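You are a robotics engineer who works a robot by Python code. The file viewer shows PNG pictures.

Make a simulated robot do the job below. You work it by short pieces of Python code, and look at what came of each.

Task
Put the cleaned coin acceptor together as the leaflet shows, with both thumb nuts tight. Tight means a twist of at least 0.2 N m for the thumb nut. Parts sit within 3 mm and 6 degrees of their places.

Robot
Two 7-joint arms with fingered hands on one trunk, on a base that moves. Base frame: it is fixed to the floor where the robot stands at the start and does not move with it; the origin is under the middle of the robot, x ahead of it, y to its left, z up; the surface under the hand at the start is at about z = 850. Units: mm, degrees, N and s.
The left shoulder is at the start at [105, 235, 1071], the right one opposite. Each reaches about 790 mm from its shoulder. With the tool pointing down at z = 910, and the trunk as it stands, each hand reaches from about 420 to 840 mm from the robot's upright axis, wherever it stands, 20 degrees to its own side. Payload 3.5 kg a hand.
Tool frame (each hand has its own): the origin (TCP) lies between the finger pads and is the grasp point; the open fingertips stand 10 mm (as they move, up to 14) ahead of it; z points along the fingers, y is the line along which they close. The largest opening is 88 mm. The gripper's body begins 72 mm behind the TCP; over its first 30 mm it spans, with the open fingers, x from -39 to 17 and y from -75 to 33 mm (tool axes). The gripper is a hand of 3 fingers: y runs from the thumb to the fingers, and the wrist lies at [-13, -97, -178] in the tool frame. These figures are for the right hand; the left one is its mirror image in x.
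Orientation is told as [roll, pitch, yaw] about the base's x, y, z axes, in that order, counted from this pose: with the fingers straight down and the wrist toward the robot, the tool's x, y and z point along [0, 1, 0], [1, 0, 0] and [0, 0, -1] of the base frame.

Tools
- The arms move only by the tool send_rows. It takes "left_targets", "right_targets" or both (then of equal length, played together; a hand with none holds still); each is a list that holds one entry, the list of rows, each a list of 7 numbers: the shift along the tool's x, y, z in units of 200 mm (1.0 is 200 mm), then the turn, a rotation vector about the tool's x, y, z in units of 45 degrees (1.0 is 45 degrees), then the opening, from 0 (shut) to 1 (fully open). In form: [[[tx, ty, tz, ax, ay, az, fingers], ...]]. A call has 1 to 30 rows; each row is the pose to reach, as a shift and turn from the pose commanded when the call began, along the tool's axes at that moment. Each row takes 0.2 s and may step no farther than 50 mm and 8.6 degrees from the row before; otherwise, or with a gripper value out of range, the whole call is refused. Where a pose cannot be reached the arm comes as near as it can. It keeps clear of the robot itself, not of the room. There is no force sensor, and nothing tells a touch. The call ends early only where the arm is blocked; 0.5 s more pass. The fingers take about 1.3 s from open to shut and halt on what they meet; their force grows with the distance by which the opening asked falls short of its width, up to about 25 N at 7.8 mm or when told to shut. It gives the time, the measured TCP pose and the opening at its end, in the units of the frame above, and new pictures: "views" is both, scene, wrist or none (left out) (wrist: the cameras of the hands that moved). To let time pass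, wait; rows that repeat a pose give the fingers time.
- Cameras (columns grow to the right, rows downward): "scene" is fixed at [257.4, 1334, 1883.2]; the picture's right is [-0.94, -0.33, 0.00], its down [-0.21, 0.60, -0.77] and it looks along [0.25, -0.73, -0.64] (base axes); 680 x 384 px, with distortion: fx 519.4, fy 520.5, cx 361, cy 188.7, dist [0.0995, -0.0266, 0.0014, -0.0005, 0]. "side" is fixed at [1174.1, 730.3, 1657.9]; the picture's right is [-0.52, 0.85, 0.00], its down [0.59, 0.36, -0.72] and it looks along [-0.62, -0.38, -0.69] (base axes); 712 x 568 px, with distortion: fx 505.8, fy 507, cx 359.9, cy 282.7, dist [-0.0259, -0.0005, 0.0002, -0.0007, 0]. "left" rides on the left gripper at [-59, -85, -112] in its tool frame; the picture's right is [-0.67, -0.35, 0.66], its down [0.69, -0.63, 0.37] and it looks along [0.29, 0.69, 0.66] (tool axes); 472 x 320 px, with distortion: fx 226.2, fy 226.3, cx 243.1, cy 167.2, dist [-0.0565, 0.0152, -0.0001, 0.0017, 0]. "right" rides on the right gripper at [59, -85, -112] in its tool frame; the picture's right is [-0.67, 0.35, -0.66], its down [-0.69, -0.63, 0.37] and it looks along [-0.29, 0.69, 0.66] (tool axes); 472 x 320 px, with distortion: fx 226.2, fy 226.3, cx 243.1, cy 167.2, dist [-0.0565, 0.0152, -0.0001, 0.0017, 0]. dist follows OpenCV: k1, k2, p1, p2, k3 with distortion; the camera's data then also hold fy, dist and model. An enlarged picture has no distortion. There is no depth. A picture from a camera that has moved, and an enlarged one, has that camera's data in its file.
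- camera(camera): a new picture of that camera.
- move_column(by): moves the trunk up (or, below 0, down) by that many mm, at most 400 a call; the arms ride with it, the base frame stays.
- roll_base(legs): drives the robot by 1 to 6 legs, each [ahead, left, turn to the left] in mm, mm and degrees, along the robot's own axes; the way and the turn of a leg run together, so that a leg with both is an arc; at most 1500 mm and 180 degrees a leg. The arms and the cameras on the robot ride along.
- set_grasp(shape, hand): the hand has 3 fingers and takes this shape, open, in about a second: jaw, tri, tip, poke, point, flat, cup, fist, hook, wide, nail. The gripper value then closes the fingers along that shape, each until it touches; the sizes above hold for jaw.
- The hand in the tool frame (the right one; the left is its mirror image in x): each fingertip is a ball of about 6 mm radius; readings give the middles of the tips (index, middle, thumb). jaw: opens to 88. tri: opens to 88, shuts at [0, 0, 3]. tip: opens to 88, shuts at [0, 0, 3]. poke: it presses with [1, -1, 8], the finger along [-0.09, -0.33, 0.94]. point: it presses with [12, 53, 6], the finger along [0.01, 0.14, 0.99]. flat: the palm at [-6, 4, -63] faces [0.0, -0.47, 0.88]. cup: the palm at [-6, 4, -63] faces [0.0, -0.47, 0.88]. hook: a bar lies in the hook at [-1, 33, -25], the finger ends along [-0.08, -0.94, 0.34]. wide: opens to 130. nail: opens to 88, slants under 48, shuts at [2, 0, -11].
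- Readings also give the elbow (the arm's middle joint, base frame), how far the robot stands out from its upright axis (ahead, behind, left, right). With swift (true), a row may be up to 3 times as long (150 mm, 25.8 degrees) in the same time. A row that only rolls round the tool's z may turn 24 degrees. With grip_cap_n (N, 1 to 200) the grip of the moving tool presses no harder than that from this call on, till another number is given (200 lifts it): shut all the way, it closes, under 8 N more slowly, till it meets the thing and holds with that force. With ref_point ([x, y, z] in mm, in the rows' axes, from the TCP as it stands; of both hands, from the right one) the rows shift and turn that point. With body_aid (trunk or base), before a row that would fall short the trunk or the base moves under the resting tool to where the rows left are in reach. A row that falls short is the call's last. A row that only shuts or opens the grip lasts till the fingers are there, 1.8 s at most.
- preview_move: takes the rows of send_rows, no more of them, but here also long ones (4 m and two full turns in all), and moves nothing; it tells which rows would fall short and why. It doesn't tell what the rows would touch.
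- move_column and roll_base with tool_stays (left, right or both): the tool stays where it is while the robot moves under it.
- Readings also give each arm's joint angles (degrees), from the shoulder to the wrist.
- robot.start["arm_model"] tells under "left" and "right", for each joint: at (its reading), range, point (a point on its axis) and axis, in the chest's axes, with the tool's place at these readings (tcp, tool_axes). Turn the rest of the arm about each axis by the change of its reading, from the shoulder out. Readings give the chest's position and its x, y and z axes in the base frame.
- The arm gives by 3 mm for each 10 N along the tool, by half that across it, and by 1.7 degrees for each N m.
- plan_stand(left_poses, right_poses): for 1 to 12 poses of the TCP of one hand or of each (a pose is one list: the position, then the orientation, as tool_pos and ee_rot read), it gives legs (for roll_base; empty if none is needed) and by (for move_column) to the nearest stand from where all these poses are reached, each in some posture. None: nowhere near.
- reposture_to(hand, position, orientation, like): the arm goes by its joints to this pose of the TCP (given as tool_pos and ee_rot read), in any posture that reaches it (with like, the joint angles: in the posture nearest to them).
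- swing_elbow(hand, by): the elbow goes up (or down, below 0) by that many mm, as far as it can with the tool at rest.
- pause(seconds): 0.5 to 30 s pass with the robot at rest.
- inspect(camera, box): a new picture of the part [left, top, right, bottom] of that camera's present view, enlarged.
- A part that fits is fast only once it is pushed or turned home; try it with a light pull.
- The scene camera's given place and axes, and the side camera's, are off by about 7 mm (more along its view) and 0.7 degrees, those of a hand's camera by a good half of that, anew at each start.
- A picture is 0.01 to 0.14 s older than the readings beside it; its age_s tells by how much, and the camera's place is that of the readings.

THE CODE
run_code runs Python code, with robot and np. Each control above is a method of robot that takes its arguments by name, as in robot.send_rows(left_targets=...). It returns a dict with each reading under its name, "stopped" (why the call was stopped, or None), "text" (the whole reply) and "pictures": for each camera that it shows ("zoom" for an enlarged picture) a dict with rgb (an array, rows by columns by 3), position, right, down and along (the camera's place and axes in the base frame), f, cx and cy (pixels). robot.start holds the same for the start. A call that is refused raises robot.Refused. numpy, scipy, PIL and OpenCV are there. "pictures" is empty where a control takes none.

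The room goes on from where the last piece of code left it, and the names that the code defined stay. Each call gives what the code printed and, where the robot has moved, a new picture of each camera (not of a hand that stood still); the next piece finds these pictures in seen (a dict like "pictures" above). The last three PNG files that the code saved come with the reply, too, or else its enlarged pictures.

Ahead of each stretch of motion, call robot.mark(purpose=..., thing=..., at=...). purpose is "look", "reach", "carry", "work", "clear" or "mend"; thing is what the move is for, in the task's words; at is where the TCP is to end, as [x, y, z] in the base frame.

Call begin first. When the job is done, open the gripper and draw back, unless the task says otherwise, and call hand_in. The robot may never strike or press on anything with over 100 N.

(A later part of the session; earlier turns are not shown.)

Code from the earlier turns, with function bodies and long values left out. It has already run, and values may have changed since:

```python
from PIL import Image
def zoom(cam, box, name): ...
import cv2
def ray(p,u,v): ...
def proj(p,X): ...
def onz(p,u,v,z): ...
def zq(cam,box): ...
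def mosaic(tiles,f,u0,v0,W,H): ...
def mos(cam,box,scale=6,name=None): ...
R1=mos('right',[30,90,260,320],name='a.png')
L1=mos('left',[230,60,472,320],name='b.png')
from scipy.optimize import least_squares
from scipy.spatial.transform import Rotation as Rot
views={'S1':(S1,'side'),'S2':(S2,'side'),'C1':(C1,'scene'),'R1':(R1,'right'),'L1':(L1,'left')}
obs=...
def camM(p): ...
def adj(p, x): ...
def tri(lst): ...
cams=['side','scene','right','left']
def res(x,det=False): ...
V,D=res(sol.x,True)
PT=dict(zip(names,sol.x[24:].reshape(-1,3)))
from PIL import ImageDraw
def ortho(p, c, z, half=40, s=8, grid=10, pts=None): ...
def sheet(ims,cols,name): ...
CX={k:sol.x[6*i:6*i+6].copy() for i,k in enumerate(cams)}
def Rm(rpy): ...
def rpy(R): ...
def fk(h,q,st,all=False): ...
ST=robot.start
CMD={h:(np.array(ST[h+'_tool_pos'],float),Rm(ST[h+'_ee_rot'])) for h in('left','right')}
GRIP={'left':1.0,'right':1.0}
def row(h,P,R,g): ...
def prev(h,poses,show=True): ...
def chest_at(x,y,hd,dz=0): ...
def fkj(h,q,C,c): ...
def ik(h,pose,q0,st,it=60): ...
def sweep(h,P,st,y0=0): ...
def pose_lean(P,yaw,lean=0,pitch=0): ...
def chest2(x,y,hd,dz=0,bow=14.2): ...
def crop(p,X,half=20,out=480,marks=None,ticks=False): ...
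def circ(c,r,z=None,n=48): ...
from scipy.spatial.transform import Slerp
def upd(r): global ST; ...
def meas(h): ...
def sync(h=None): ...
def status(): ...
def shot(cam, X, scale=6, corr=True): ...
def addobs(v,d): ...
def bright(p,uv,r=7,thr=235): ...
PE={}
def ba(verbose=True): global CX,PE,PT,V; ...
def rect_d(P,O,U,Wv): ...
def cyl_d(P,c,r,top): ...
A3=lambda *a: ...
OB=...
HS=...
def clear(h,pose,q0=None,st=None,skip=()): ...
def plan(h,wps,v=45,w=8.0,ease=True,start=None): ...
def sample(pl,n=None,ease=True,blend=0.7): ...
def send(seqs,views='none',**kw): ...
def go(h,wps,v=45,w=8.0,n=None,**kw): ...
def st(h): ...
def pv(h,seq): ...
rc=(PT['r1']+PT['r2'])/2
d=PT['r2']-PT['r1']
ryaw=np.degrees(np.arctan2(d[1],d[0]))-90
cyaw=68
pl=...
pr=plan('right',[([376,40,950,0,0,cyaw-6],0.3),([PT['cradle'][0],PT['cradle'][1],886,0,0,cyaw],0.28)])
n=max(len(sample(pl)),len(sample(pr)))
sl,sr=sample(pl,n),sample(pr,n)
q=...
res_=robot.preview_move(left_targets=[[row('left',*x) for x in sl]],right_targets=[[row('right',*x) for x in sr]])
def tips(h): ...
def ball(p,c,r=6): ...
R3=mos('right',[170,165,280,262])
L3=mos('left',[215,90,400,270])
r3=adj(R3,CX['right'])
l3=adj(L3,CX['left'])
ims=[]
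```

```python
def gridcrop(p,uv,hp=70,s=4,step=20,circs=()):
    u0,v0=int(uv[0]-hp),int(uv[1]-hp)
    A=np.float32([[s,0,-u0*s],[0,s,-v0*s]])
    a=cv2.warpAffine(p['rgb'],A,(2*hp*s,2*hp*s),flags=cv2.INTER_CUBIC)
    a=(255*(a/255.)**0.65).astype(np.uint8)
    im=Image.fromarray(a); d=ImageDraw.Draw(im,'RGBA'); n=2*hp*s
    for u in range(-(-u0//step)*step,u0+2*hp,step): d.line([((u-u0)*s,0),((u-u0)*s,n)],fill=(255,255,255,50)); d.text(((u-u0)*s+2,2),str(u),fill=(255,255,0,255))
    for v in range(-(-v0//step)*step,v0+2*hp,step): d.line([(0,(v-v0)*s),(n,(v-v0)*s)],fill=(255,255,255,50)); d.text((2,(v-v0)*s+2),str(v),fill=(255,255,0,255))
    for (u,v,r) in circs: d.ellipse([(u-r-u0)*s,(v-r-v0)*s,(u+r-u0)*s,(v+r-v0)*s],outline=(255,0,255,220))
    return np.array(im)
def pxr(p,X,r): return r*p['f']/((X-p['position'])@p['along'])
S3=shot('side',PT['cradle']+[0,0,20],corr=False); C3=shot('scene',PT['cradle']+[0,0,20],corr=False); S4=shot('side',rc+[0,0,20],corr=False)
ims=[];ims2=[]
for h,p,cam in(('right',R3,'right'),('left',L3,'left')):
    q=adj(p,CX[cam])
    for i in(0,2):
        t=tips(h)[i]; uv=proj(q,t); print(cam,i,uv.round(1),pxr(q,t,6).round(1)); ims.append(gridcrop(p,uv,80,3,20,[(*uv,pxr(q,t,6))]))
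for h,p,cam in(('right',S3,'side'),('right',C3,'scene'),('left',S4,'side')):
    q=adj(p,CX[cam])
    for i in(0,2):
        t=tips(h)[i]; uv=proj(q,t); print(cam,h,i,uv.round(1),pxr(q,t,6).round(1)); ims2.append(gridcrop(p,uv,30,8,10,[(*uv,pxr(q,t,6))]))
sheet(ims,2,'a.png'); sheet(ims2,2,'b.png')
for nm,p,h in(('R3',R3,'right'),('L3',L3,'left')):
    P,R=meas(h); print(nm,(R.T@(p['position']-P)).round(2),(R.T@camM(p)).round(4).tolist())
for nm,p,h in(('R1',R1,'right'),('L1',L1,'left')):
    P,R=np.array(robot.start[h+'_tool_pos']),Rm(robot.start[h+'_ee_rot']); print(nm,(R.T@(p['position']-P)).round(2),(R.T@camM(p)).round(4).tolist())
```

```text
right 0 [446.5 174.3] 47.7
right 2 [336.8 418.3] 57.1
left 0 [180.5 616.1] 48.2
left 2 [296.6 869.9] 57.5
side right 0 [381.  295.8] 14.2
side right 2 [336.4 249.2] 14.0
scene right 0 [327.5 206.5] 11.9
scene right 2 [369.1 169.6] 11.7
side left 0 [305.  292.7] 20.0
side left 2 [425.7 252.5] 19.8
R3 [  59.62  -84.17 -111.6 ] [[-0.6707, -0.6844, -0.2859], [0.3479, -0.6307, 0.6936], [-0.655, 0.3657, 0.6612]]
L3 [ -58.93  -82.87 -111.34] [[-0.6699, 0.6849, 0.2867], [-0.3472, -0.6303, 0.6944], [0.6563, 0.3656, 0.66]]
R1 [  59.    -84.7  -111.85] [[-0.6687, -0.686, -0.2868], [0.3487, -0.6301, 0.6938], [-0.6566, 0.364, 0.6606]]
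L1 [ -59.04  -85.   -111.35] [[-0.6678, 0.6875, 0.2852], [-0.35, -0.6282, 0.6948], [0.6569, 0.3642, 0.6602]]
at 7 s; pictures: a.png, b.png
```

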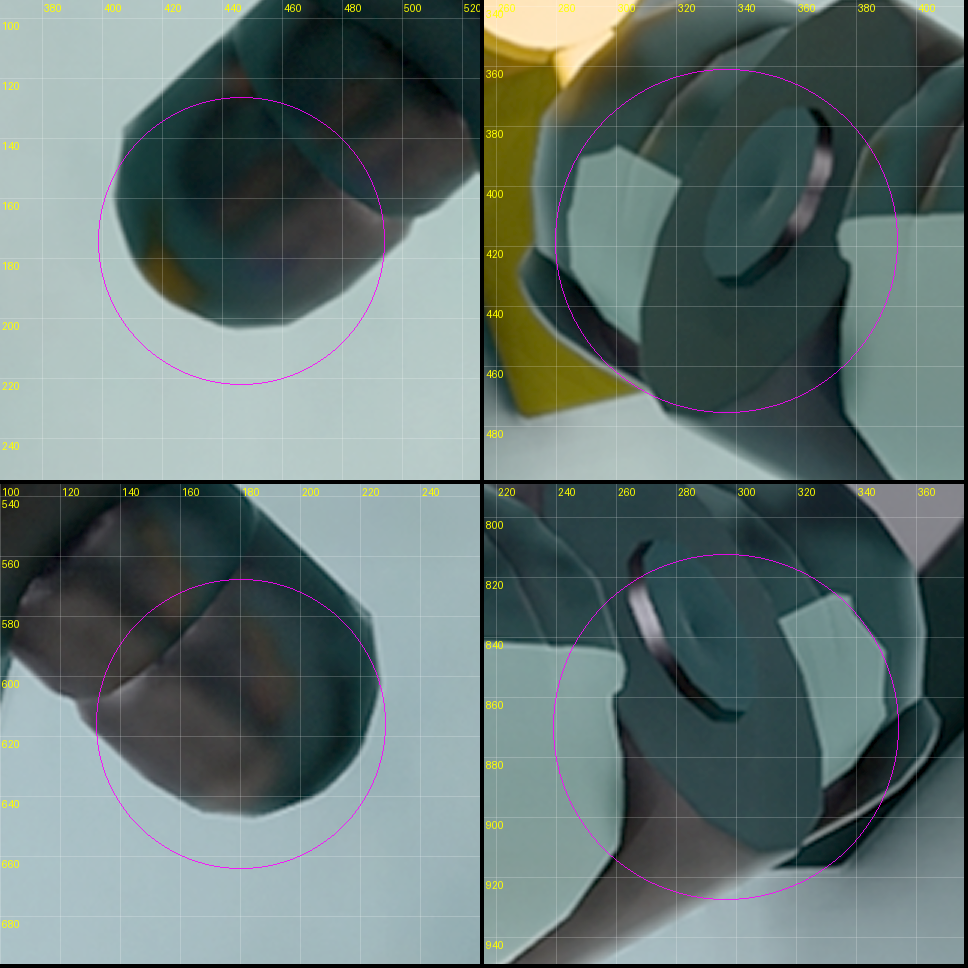

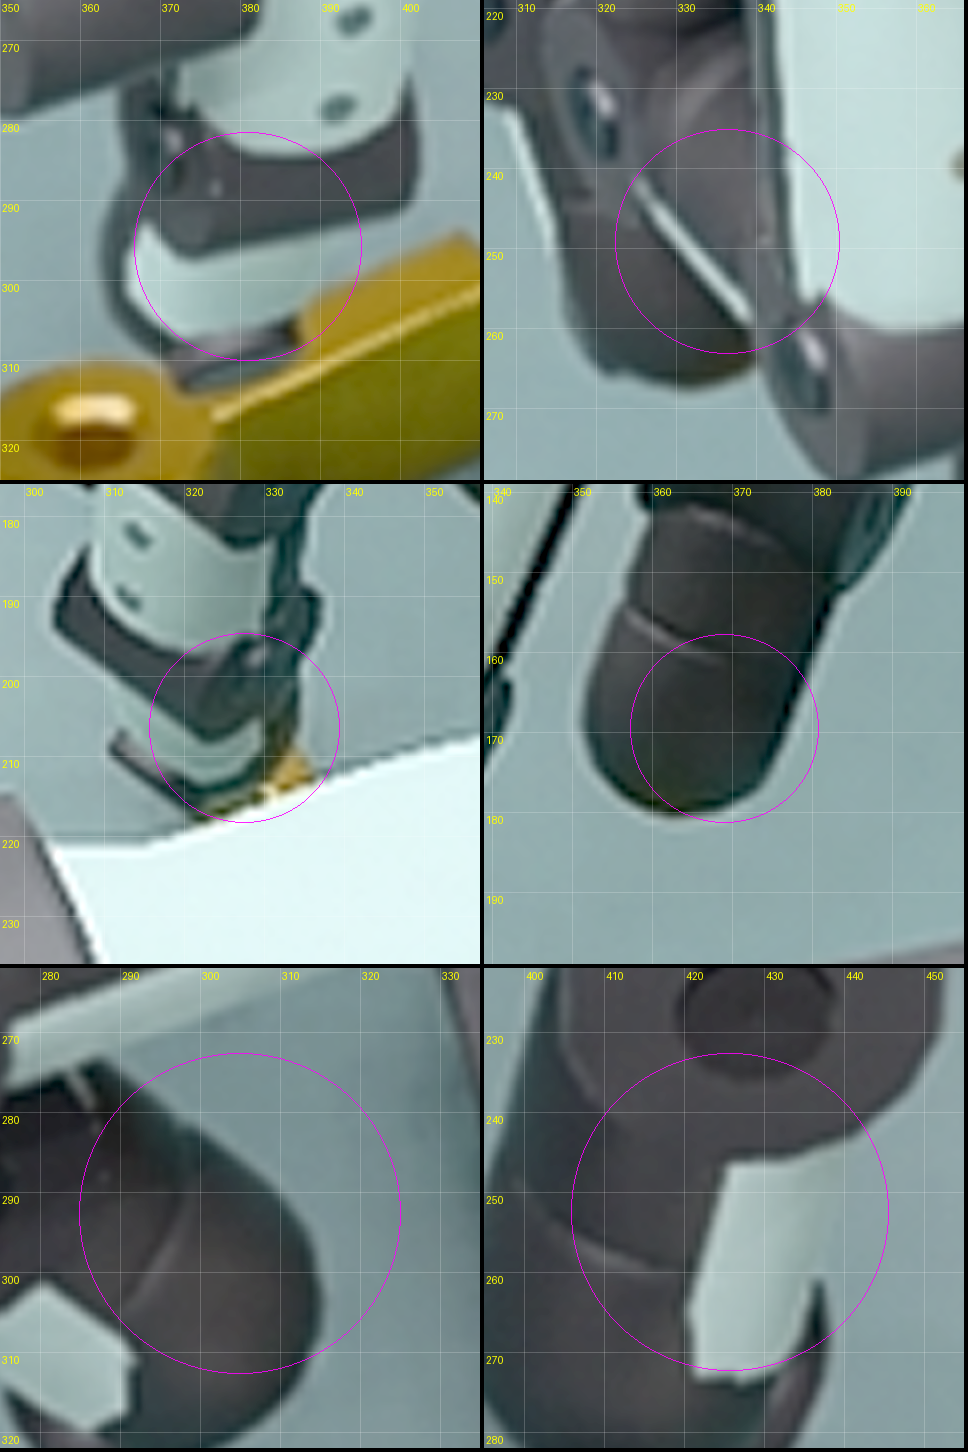

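```python
for k in range(2):
    r=robot.camera(camera='left'); print(r['text']); p=r['pictures']['left']; print({k:v for k,v in p.items() if k!='rgb'})
r=robot.inspect(camera='right',box=[170,165,249,219]); print(r['text']); print(list(r.keys()))
print(L3['position'],R3['position'])
print([m for m in dir(robot) if not m.startswith('_')])
```

```text
taken
{'position': array([708.5, 292.3, 979.4]), 'right': array([-0.5629, -0.1719, -0.8085]), 'down': array([-0.0444,  0.983 , -0.1781]), 'along': array([ 0.8254, -0.0644, -0.5609]), 'f': 226.2, 'cx': 243.1, 'cy': 167.2, 'fy': 226.3, 'dist': array([-0.0565,  0.0152, -0.0001,  0.0017,  0.    ]), 'model': 'radial', 'age_s': 0.118}
taken
{'position': array([708.5, 292.3, 979.4]), 'right': array([-0.5629, -0.1719, -0.8085]), 'down': array([-0.0444,  0.983 , -0.1781]), 'along': array([ 0.8254, -0.0644, -0.5609]), 'f': 226.2, 'cx': 243.1, 'cy': 167.2, 'fy': 226.3, 'dist': array([-0.0565,  0.0152, -0.0001,  0.0017,  0.    ]), 'model': 'radial', 'age_s': 0.118}
5.85 times; it has an f, cx and cy of its own
['stopped', 'text', '5.85 times; it has an f, cx and cy of its own', 'pictures']
[708.5 292.3 979.4] [287.3  -4.  999.7]
['Refused', 'start']
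at 7 s; pictures: 191_zoom.png
```

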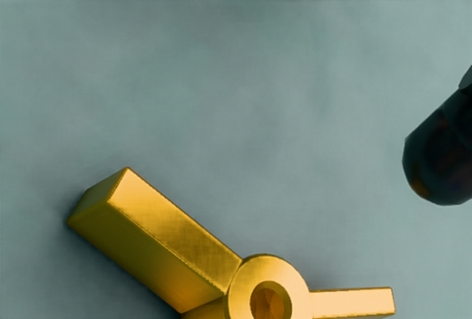

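```python
def orth(A):
    U,_,Vt=np.linalg.svd(A); return U@Vt
MR={'right':orth(np.array([[-0.6690,-0.6860,-0.2862],[0.3487,-0.6298,0.6941],[-0.6563,0.3647,0.6605]]))}
MR['left']=np.diag([-1,1,1])@MR['right']@np.diag([1,-1,1])@np.eye(3)
MR['left']=orth(np.array([[-0.6690,0.6860,0.2862],[-0.3487,-0.6298,0.6941],[0.6563,0.3647,0.6605]]))
MP={'right':A3(59,-85,-111.7),'left':A3(-59,-85,-111.7)}
def tcp_of(p,h):
    R=camM(p)@MR[h].T; return p['position']-R@MP[h],R
def rest(h):
    return tcp_of(robot.camera(camera=h)['pictures'][h],h)
views['R3']=(R3,'right'); views['L3']=(L3,'left')
addobs('R3',{'cradle':(273.5,303)}); addobs('L3',{'r1':(494,599),'foot':(905,143)})
# tool-fixed observations: (hand view that gives the pose, picture, camera, point in tool frame, uv, sigma px)
tr,tl=ST['right_fingertips'],ST['left_fingertips']
TO=[('R3',R3,'right',tr[0],(449,158),5),('R3',R3,'right',tr[2],(332,397),7),('L3',L3,'left',tl[0],(182,602),5),('L3',L3,'left',tl[2],(302,835),7),
('R3',S3,'side',tr[0],(376,298.5),1.8),('R3',S3,'side',tr[2],(330.2,253),1.8),('R3',C3,'scene',tr[2],(363.8,168.2),1.5),('L3',S4,'side',tl[0],(296.6,303.3),2.5),('L3',S4,'side',tl[2],(413,264.5),2.5)]
LEVEL=[['pivot','stop1','stop2','rail1','rail2','wp1','wp2'],['studA','studB'],['cA','cP','cB'],['nut1','nut2'],['cradle','w1','w2','r1','r2'],['lv1','lv2']]
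def ba(verbose=True):
    global V,PT,CX,PE
    hv=[v for v,(p,c) in views.items() if c in('left','right')]
    names=[n for n in obs if len(obs[n])>=2]; ni={n:i for i,n in enumerate(names)}
    X0=np.array([PT[n] if n in PT else tri([(adj(views[v][0],CX[views[v][1]]),uv) for v,uv in obs[n].items()]) for n in names])
    nh=24+6*len(hv)
    def mk(x):
        c={k:x[6*i:6*i+6] for i,k in enumerate(cams)}; e={v:x[24+6*i:30+6*i] for i,v in enumerate(hv)}
        return c,e,{v:adj(p,c[cn]+e.get(v,0)) for v,(p,cn) in views.items()}
    idx={v:([i for i,n in enumerate(names) if v in obs[n]],np.array([obs[n][v] for n in names if v in obs[n]],float)) for v in views}
    def tres(c,e):
        r=[]
        for hvw,p,cn,t,uv,sg in TO:
            h=views[hvw][1]; P,R=tcp_of(adj(views[hvw][0],e[hvw]),h)
            q=adj(p,c[cn]+(e[hvw] if cn==h else 0)); r.append((proj(q,P+R@np.array(t))-uv)/sg)
        return r
    def f(x):
        c,e,Vv=mk(x); X=x[nh:].reshape(-1,3); r=[]
        for v,(ii,uv) in idx.items():
            if ii:
                dist=(X[ii]-Vv[v]['position'])@Vv[v]['along']
                sg=np.hypot(0.75,0.12*Vv[v]['f']/dist)[:,None]
                r.append(((proj(Vv[v],X[ii])-uv)/sg).ravel())
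        for k in cams:
            s=1 if k in('side','scene') else 0.55
            r.append(c[k][:3]/(np.array([4,4,7])*s)); r.append(c[k][3:]/np.radians(0.45*s))
        for v in hv: r.append(e[v][:3]/0.7); r.append(e[v][3:]/np.radians(0.12))
        r+=tres(c,e)
        for g in LEVEL:
            z=X[[ni[n] for n in g],2]; r.append((z-z.mean())/0.15)
        return np.concatenate(r)
    x0=np.r_[np.concatenate([CX[k] for k in cams]),np.concatenate([PE.get(v,np.zeros(6)) for v in hv]),X0.ravel()]
    sc=np.r_[np.tile([1,1,1,.002,.002,.002],nh//6),np.ones(X0.size)]
    s=least_squares(f,x0,loss='soft_l1',f_scale=2,x_scale=sc,max_nfev=30)
    CX,PE,V=mk(s.x); PT.update(dict(zip(names,s.x[nh:].reshape(-1,3))))
    if verbose:
        print('cost',round(s.cost,1),s.status)
        for k in cams: print(k,CX[k][:3].round(1),np.degrees(CX[k][3:]).round(2))
        for v in hv: print(v,PE[v][:3].round(1),np.degrees(PE[v][3:]).round(2),end='; ')
        print('\ntips',np.round(tres(CX,PE),1).tolist())
        for n in names:
            big={v:(proj(V[v],PT[n])-uv).round(1).tolist() for v,uv in obs[n].items() if np.abs(proj(V[v],PT[n])-uv).max()>1.5}
            if (verbose==2 and n in KEY) or big: print(n,PT[n].round(1),big)
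KEY=['studA','studB','post','pivot','stop1','stop2','rail1','rail2','wp1','wp2','cA','cP','cB','cpin','cradle','nut1','nut2','w1','w2','lv1','lv2','r1','r2','cap','leafc']
ba(2)
def true_tcp(v): return tcp_of(adj(views[v][0],PE[v]),views[v][1])
for v,h in(('R3','right'),('L3','left')):
    P,R=true_tcp(v); print(h,'true',P.round(1),rpy(R).round(1),'rest',rest(h)[0].round(1),'cmd',CMD[h][0].round(1))
```

```text
cost 50.6 2
side [0.4 0.1 1.5] [0.2  0.16 0.27]
scene [-1.1  0.4  4. ] [-0.18 -0.29  0.09]
right [-1.5 -1.8 -2. ] [-0.42 -0.1   0.32]
left [-1.5 -0.1 -1. ] [ 0.1  -0.   -0.23]
R1 [-0.2 -0.6 -0.7] [-0.01 -0.05 -0.  ]; L1 [-0.3  0.  -0.9] [ 0.01 -0.04 -0.02]; R2 [-0.3  0.5  0.5] [-0.08 -0.    0.08]; L2 [ 0.7 -0.3  0.1] [ 0.02  0.11 -0.06]; R3 [ 0.7  0.4 -0.1] [-0.03  0.05 -0.01]; L3 [-0.   0.5  0.4] [-0.03 -0.02  0.02]; 
tips [[-0.5, 0.1], [0.8, -0.1], [-0.1, -1.2], [-0.6, 0.9], [0.1, 0.4], [0.8, -0.3], [0.2, 0.1], [-1.0, 0.5], [0.9, -0.2]]
studA [ 467.5 -128.9  900.5] {}
studB [ 361.  -218.4  900.5] {'C1': [1.5, -0.4]}
post [ 445.7 -231.9  908.8] {}
pivot [ 439.6 -158.   885.9] {}
stop1 [ 450.3 -139.7  886. ] {}
stop2 [ 436.3 -137.1  885.9] {}
rail1 [ 417.2 -126.2  885.9] {}
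rail2 [ 397.4 -165.3  885.9] {}
wp1 [ 374.  -182.1  885.9] {}
wp2 [ 371.2 -196.8  885.9] {}
cA [595.4  65.  867.4] {'C1': [0.0, 1.9]}
cP [573.8 -38.3 867.5] {}
cB [489.  -24.5 867.4] {}
cpin [579.4  -9.2 873.4] {}
cradle [373.4  52.4 860.9] {}
nut1 [558.1 257.1 863.9] {}
nut2 [457.9 589.7 863.9] {}
w1 [477.7 262.6 860.9] {}
w2 [463.3 267.2 860.9] {}
lv1 [458.  411.2 858.9] {}
lv2 [441.4 386.1 858.8] {}
r1 [813.4 292.6 860.9] {}
r2 [840.  327.6 860.9] {}
cap [655.4 474.8 861.8] {}
leafc [656.7 110.6 852.5] {}
right true [374.7  51.9 888.3] [ 0.1 -0.  67.7] rest [373.9  52.3 887.9] cmd [375.8  51.4 886. ]
left true [828.8 309.7 886.9] [ 15.   -0.3 -37.1] rest [828.4 309.1 887.1] cmd [829.1 310.1 886. ]
at 7 s; pictures: none, as the robot has not moved
```

```python
ZT=851.9
def aim(h,Ptrue,Rtrue,Pt,Rt):
    """commanded pose that brings the true pose to (Pt,Rt)"""
    Pc,Rc=CMD[h]; dR=Rt@Rtrue.T
    return list(Pc+np.asarray(Pt)-Ptrue)+list(rpy(dR@Rc))
def hold(h,g): return (CMD[h][0].copy(),CMD[h][1].copy(),g)
rc=(PT['r1']+PT['r2'])/2; d=PT['r2']-PT['r1']; ryaw=np.degrees(np.arctan2(d[1],d[0]))-90
Rl=Rm(pose_lean([0,0,0],ryaw,15)[3:]); Pl=A3(rc[0],rc[1],858.2)-Rl@A3(-0.2,-0.5,2.8)
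Rr=Rm([0,0,68]); Pr=A3(PT['cradle'][0],PT['cradle'][1],858.2)-Rr@A3(0.1,-0.4,3.2)
al=aim('left',*true_tcp('L3'),Pl,Rl); ar=aim('right',*true_tcp('R3'),Pr,Rr)
print(np.round(al,1),np.round(ar,1))
robot.mark(purpose='reach',thing='rail (left hand) and cradle (right hand)',at=Pl.round(0).tolist())
send({'left':sample(plan('left',[(al,0.25)]),4),'right':sample(plan('right',[(ar,0.26)]),4)})
st('left'); st('right'); print(rest('left')[0].round(1),Pl.round(1),rest('right')[0].round(1),Pr.round(1))
ims=[]
for h,c in(('right',PT['cradle']),('left',rc)):
    for cam in('side',h): ims.append(crop(shot(cam,c,6 if cam=='side' else 3),c,35,600))
sheet(ims,2,'a.png')
```

```text
[ 8.270e+02  3.098e+02  8.601e+02  1.500e+01  3.000e-01 -3.730e+01] [ 3.747e+02  5.220e+01  8.591e+02 -1.000e-01  0.000e+00  6.830e+01]
left t 8.5 [825.6, 307.6, 863.1] [15.0, 0.2, -37.5] gap 23.1 meas-cmd [-1.4 -2.2  3. ] tips [[0.2, 17.2, 3.5], [8.6, -2.6, -38.4], [0.0, -18.1, 2.0]] q [62, 60, -15, 50, 83, -75, -12] elb [441.9, 366.2, 995.5]
right t 8.5 [373.4, 52.2, 861.3] [0.0, 0.0, 68.4] gap 22.8 meas-cmd [-1.3  0.   2.2] tips [[-1.0, 17.9, 3.9], [-6.8, -2.5, -40.2], [0.0, -18.2, 1.7]] q [108, 30, -87, 115, -119, 49, -164] elb [302.3, -321.3, 1108.8]
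[826.1 309.1 862.6] [826.8 309.4 861. ] [374.3  52.6 862.6] [373.7  52.7 861.4]
at 9 s; pictures: scene, right, left, side, a.png
```

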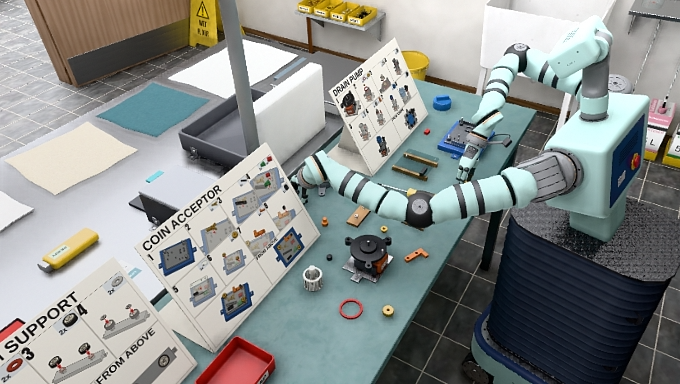

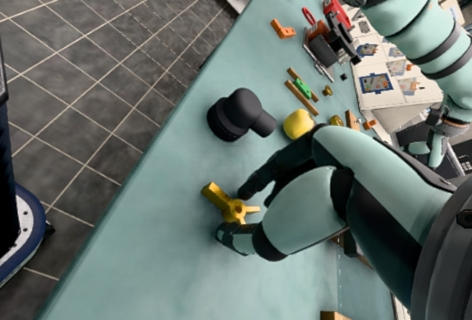

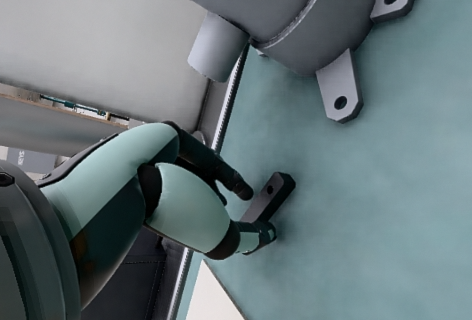

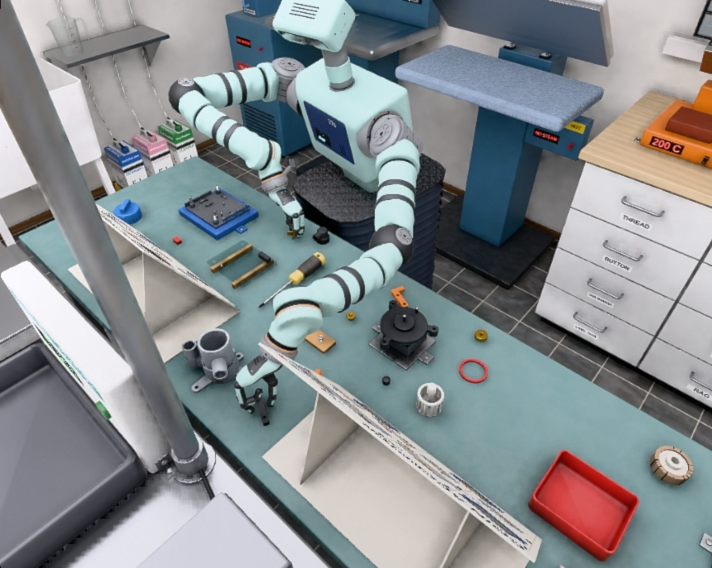

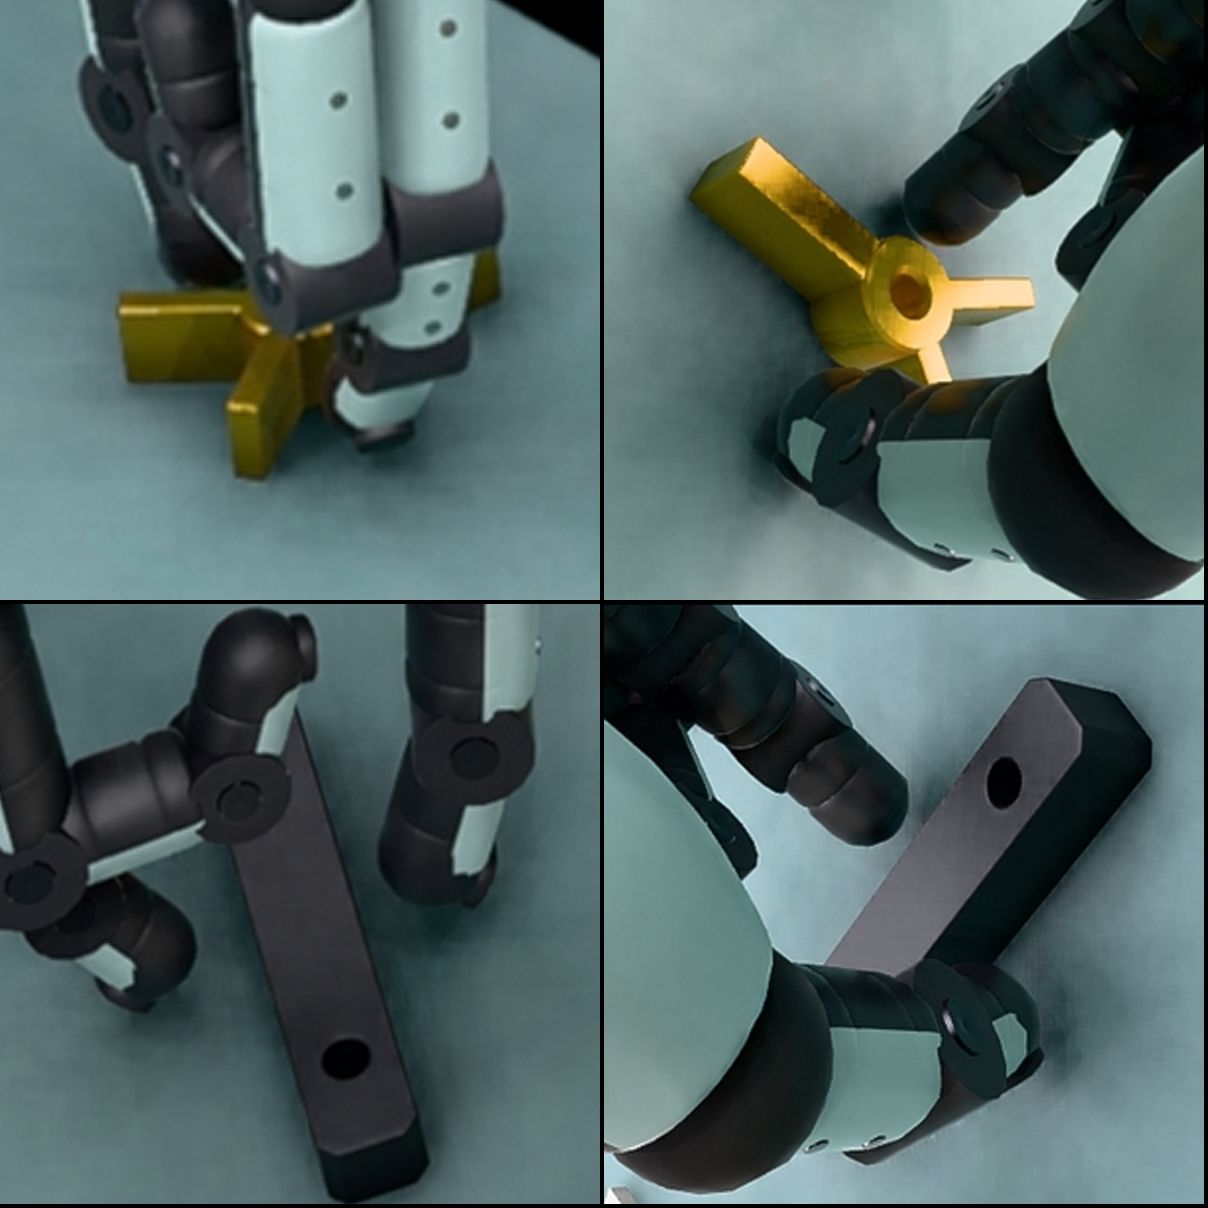

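```python
def up(h,dz,g=None,d=(0,0)):
    P,R=CMD[h]; return (P+[d[0],d[1],dz],R.copy(),GRIP[h] if g is None else g)
send({'left':[hold('left',0)],'right':[hold('right',0)]},grip_cap_n=12)
st('left'); st('right')
ims=[]
for h,c in(('right',PT['cradle']),('left',rc)):
    for cam in('side',h): ims.append(crop(shot(cam,c,6 if cam=='side' else 3),c,35,600))
sheet(ims,2,'a.png')
```

```text
left t 10.0 [825.6, 307.6, 863.4] [15.0, 0.2, -37.4] gap 8.1 meas-cmd [-1.4 -2.2  3.3] tips [[-1.8, 9.7, 3.4], [7.3, -3.6, -44.1], [0.4, -8.6, 2.3]] q [62, 60, -15, 50, 83, -75, -12] elb [441.9, 366.2, 995.5]
right t 10.0 [373.4, 52.0, 861.3] [0.1, 0.0, 68.4] gap 10.7 meas-cmd [-1.3 -0.2  2.2] tips [[2.7, 8.1, 3.3], [-6.7, -2.7, -45.3], [-1.7, -12.0, 1.8]] q [108, 30, -87, 115, -119, 49, -164] elb [302.3, -321.3, 1108.8]
at 10 s; pictures: scene, right, left, side, a.png
```

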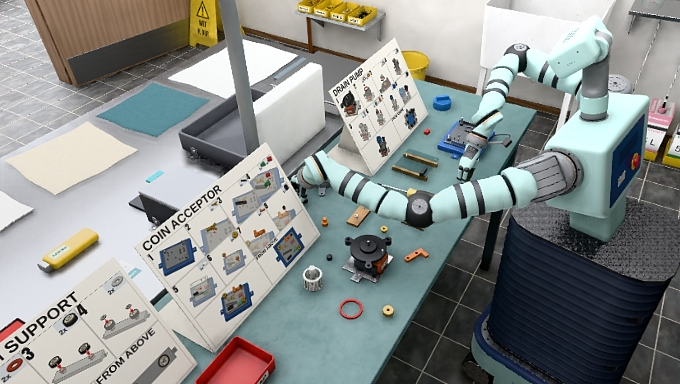

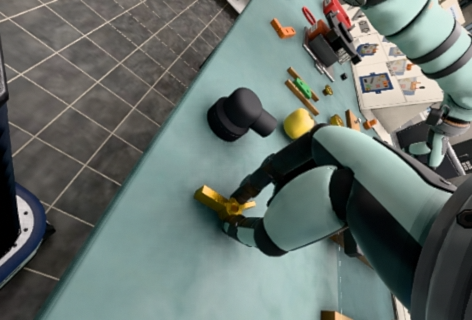

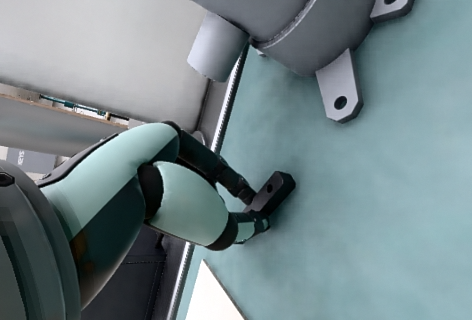

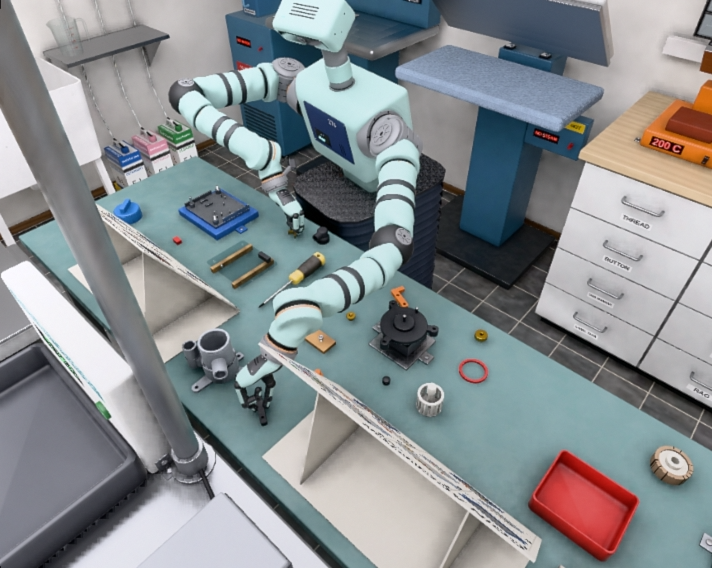

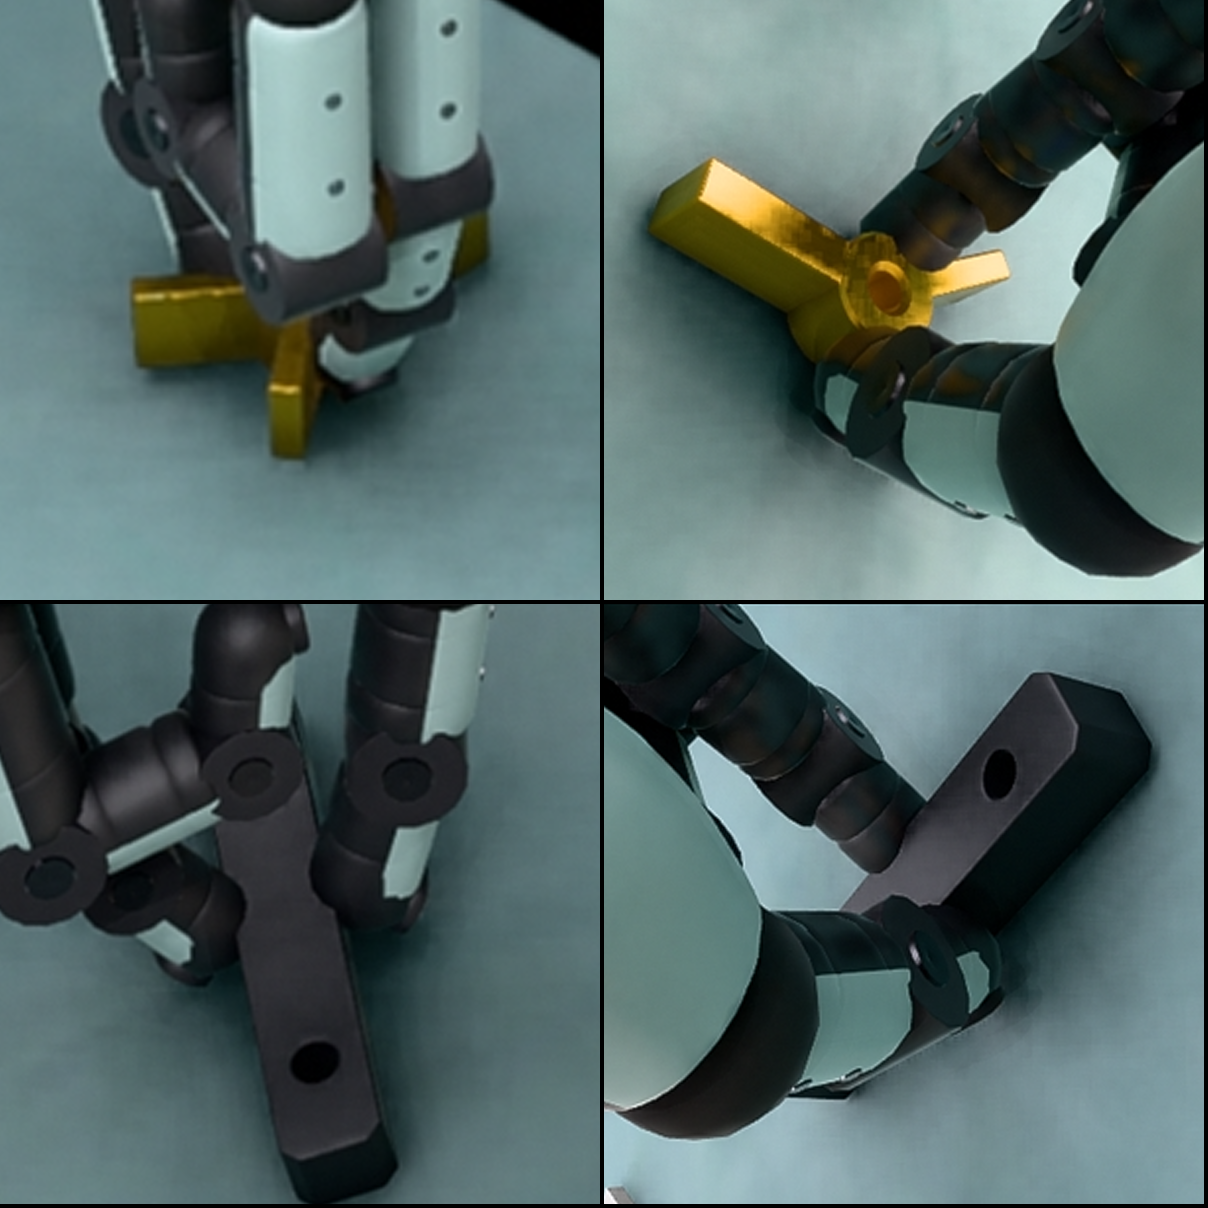

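```python
robot.mark(purpose='carry',thing='cradle (right hand) and rail (left hand)',at=[374,52,915])
send({h:[up(h,z) for z in(4,11,22,38,52)] for h in('left','right')})
st('left'); st('right')
ims=[]
for h in('right','left'):
    c=rest(h)[0]-[0,0,5]
    for cam in('side','scene',h): ims.append(crop(shot(cam,c,6 if cam!=h else 3),c,40,560))
sheet(ims,3,'a.png')
```

```text
left t 11.5 [825.6, 307.5, 915.5] [15.0, 0.3, -37.4] gap 0.0 meas-cmd [-1.4 -2.3  3.4] tips [[-1.1, 4.5, 3.1], [8.5, -3.2, -40.4], [0.2, -5.6, 2.5]] q [67, 62, -15, 50, 85, -82, -9] elb [447.4, 364.0, 1022.2]
right t 11.5 [374.0, 51.9, 914.0] [0.0, 0.0, 68.4] gap 10.6 meas-cmd [-0.7 -0.3  2.9] tips [[1.1, 8.3, 3.1], [-7.2, -1.6, -48.4], [0.6, -12.3, 2.2]] q [114, 32, -82, 115, -110, 52, -168] elb [293.8, -322.1, 1144.0]
at 12 s; pictures: scene, right, left, side, a.png
```

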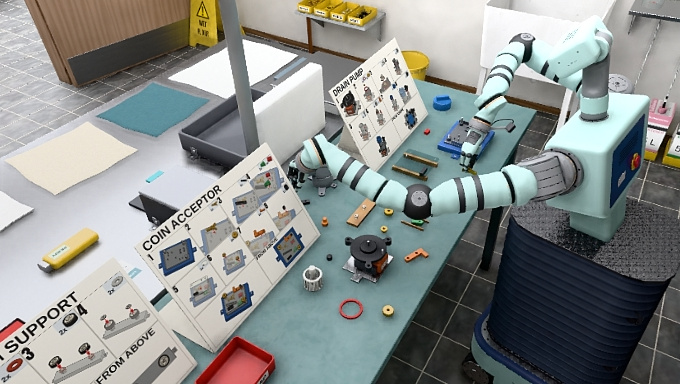

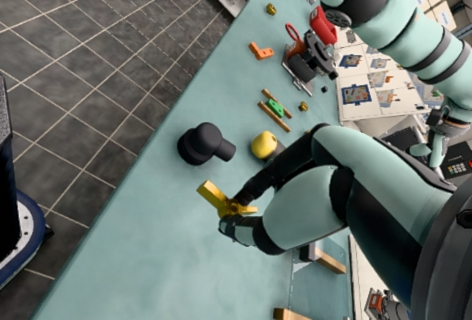

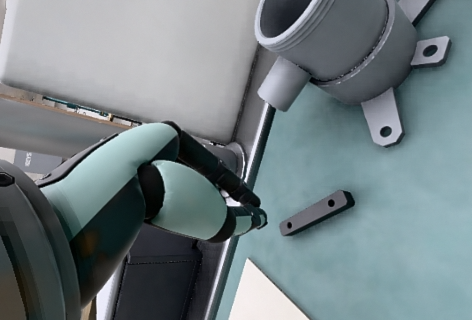

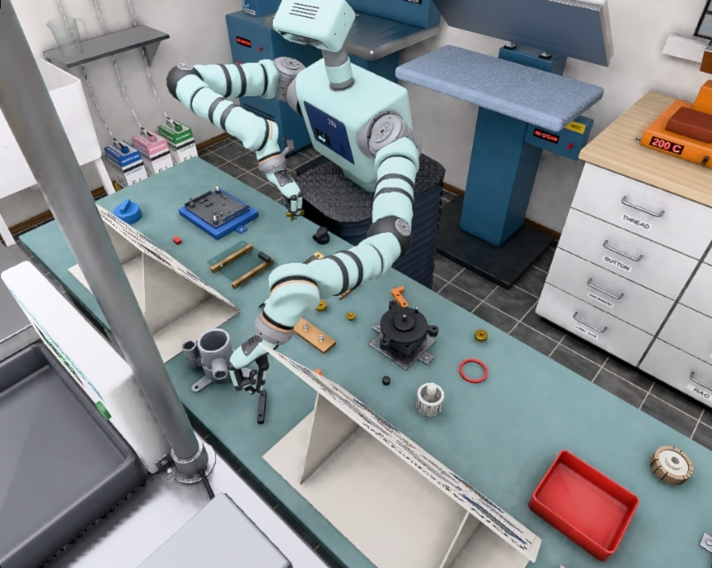

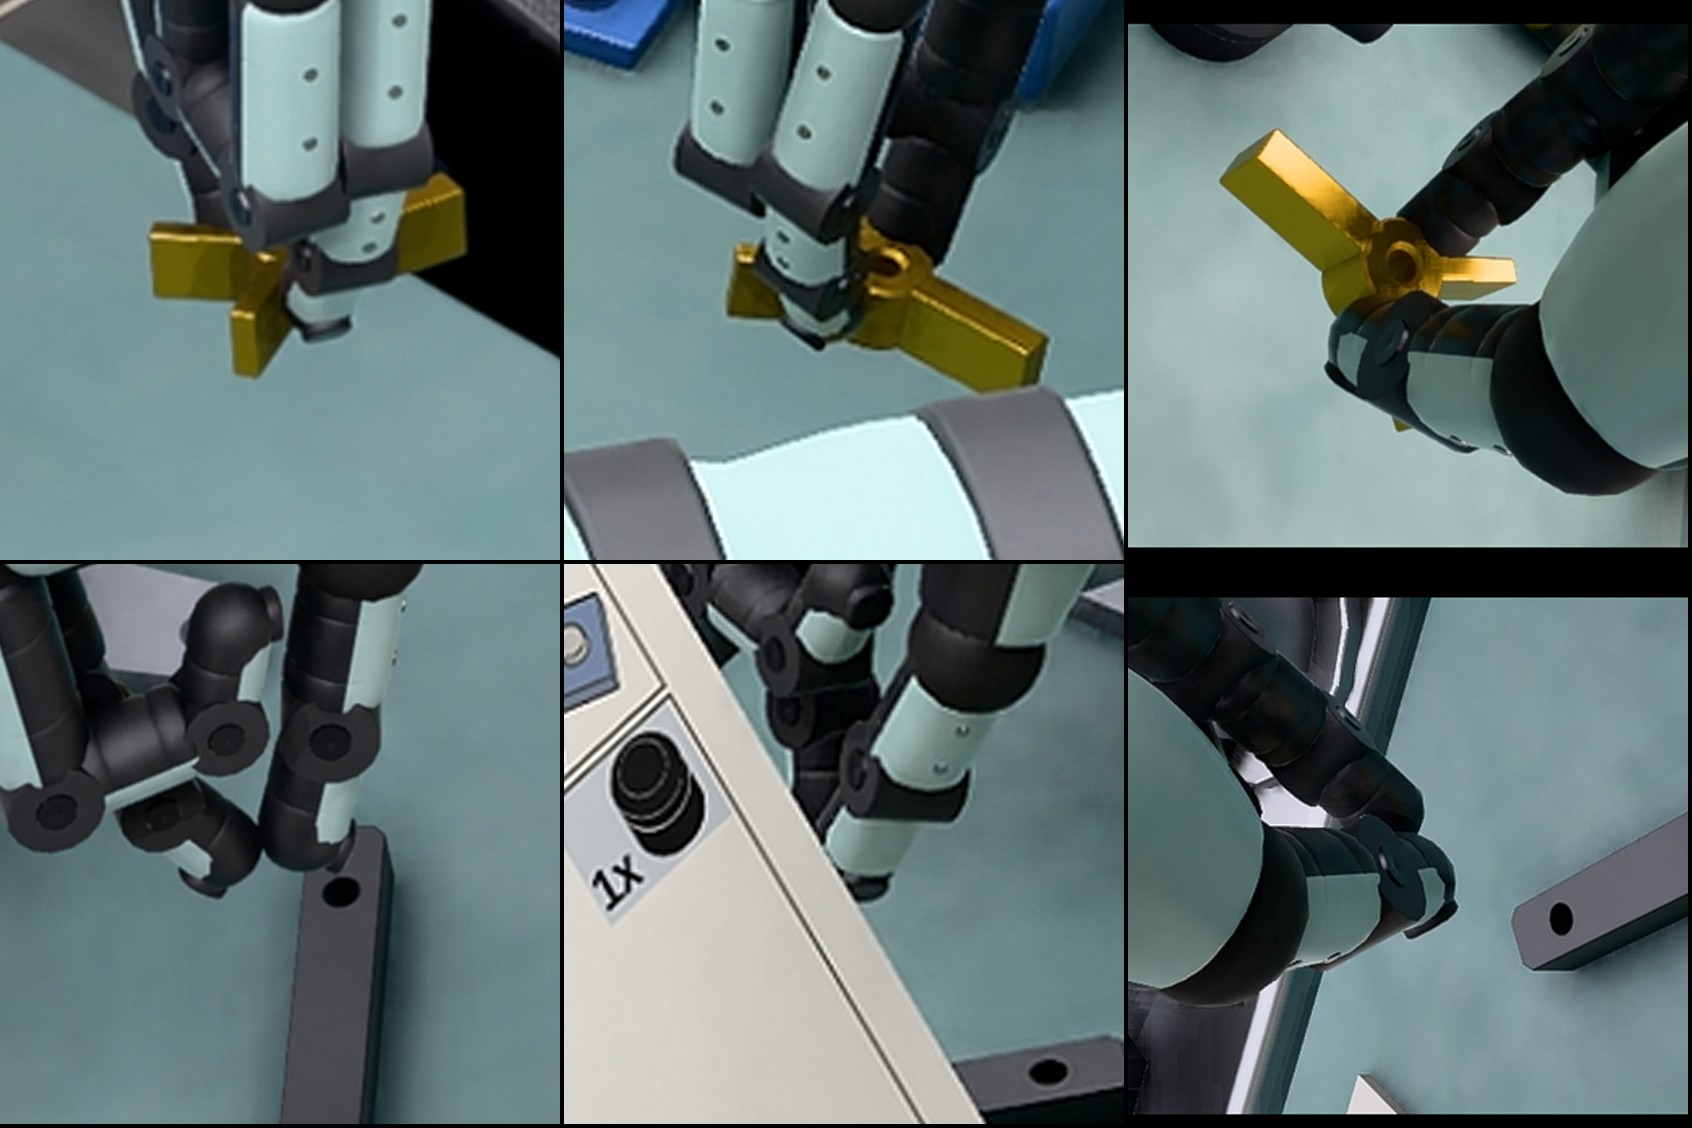

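```python
def cropd(p,X,half,out):
    X=np.asarray(X,float); c=proj(p,X); d=(X-p['position'])@p['along']; hp=half*p['f']/d; s=out/(2*hp)
    A=np.float32([[s,0,-(c[0]-hp)*s],[0,s,-(c[1]-hp)*s]])
    q=dict(p); q['rgb']=cv2.warpAffine(p['rgb'],A,(out,out),flags=cv2.INTER_CUBIC)
    q['f']=p['f']*s; q['cx']=(p['cx']-(c[0]-hp))*s; q['cy']=(p['cy']-(c[1]-hp))*s
    return q
def handpic(cam,X,half=40):
    # mosaic of a hand camera round X at full sharpness
    p=adj(robot.camera(camera=cam)['pictures'][cam],CX[cam]); c=proj(p,X); hp=half*p['f']/((np.asarray(X)-p['position'])@p['along'])
    r2=((c[0]-p['cx'])**2+(c[1]-p['cy'])**2)/p['f']**2; c=(c-[p['cx'],p['cy']])*(1-0.0565*r2+0.0152*r2*r2)+[p['cx'],p['cy']]
    b=[max(0,c[0]-hp-3),max(0,c[1]-hp-3),min(472,c[0]+hp+3),min(320,c[1]+hp+3)]
    b[0]=min(b[0],472-79); b[1]=min(b[1],320-54)
    m=mos(cam,b); m['cam']=cam; m['raw']=dict(m); return adj(m,CX[cam])
def pic(cam,X,half=40): return handpic(cam,X,half) if cam in('left','right') else shot(cam,X)
class Sheet:
    def __init__(s,crops,cols,gamma=1.0): s.c=crops; s.cols=cols; s.n=crops[0]['rgb'].shape[0]; s.g=gamma
    def save(s,name,marks=(),w=1):
        ims=[]
        for p in s.c:
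            im=Image.fromarray((255*(p['rgb']/255.)**s.g).astype(np.uint8)); dr=ImageDraw.Draw(im,'RGBA')
            for m in marks:
                col=(255,0,255,230)
                if isinstance(m,tuple): m,col=m
                m=np.atleast_2d(m); uv=proj(p,m)
                if len(m)==1:
                    u,v=uv[0]; dr.line([(u-5,v),(u+5,v)],fill=col); dr.line([(u,v-5),(u,v+5)],fill=col)
                else: dr.line([tuple(a) for a in uv],fill=col,width=w)
            ims.append(np.array(im))
        sheet(ims,s.cols,name)
    def at(s,u,v):
        c,r=int(u//(s.n+4)),int(v//(s.n+4)); return s.c[r*s.cols+c],(u-c*(s.n+4),v-r*(s.n+4))
    def tri(s,*uvs):
        l=[s.at(*a) for a in uvs]; X=tri(l); e=[np.linalg.norm(np.cross(X-p['position'],ray(p,*uv))) for p,uv in l]
        return X,np.round(e,2)
    def onz(s,u,v,z):
        p,uv=s.at(u,v); return onz(p,*uv,z)
    def fit(s,picks,P0,R0_,tilt_sig=20,z_sig=10):
        def pose(x): return P0+x[:3],Rot.from_rotvec(x[3:]).as_matrix()@R0_
        def f(x):
            P,R=pose(x); r=[]
            for m,uv in picks:
                p,a=s.at(*uv); X=P+R@np.array(m,float); r+=list((proj(p,X)-a)*((X-p['position'])@p['along'])/p['f']/0.25)
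            return np.r_[r,x[2]/z_sig,np.degrees(x[3:5])/tilt_sig]
        o=least_squares(f,np.zeros(6),loss='soft_l1',x_scale=[1,1,1,.02,.02,.02]); P,R=pose(o.x)
        print('fit',P.round(2),'rpy',Rot.from_matrix(R).as_euler('xyz',degrees=True).round(1),'res mm',(np.linalg.norm(o.fun[:-3].reshape(-1,2),axis=1)*0.25).round(1).tolist())
        return P,R
def look(X,camlist,half=35,out=620,cols=None,gamma=0.85):
    return Sheet([cropd(pic(c,X,half),X,half,out) for c in camlist],cols or len(camlist),gamma)
def Rz(a): return Rot.from_euler('z',a,degrees=True).as_matrix()
def place(model,P,R,col=(255,0,255,230)): return [(P+np.asarray(m,float)@R.T,col) for m in model]
def box(x0,x1,hw,h,R=np.eye(3)):
    t=np.array([[x0,hw,0],[x1,hw,0],[x1,-hw,0],[x0,-hw,0]],float)
    return [t@R.T,np.array([[x1,hw,0],[x1,hw,-h],[x1,-hw,-h],[x1,-hw,0]],float)@R.T]
CRA=[circ((0,0,0),6.7),circ((0,0,0),3.3)]+box(6,25.7,2.75,9,Rz(180))+box(6,21,2,9,Rz(37.5))+box(6,21,2,9,Rz(-37.5))
sheet([cropd(V[v],PT['cradle'],32,600)['rgb'] for v in('S1','R3')],2,'c.png')
Sheet([cropd(V[v],PT['cradle'],30,620) for v in('S1','C1','R3')],3).save('c.png',place(CRA,PT['cradle'],Rz(-19.5)))
Pt,Rt=rest('right'); print(Pt,rpy(Rt))
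sh=look(Pt-[0,0,4],['side','scene','right'],30); sh.save('a.png')
sh2=look(A3(826,305,860),['side','scene','left'],48); sh2.save('b.png')
```

```text
[374.28085151  51.78349742 914.50385525] [2.10963070e-01 5.37323987e-02 6.83451561e+01]
at 12 s; pictures: c.png, a.png, b.png
```

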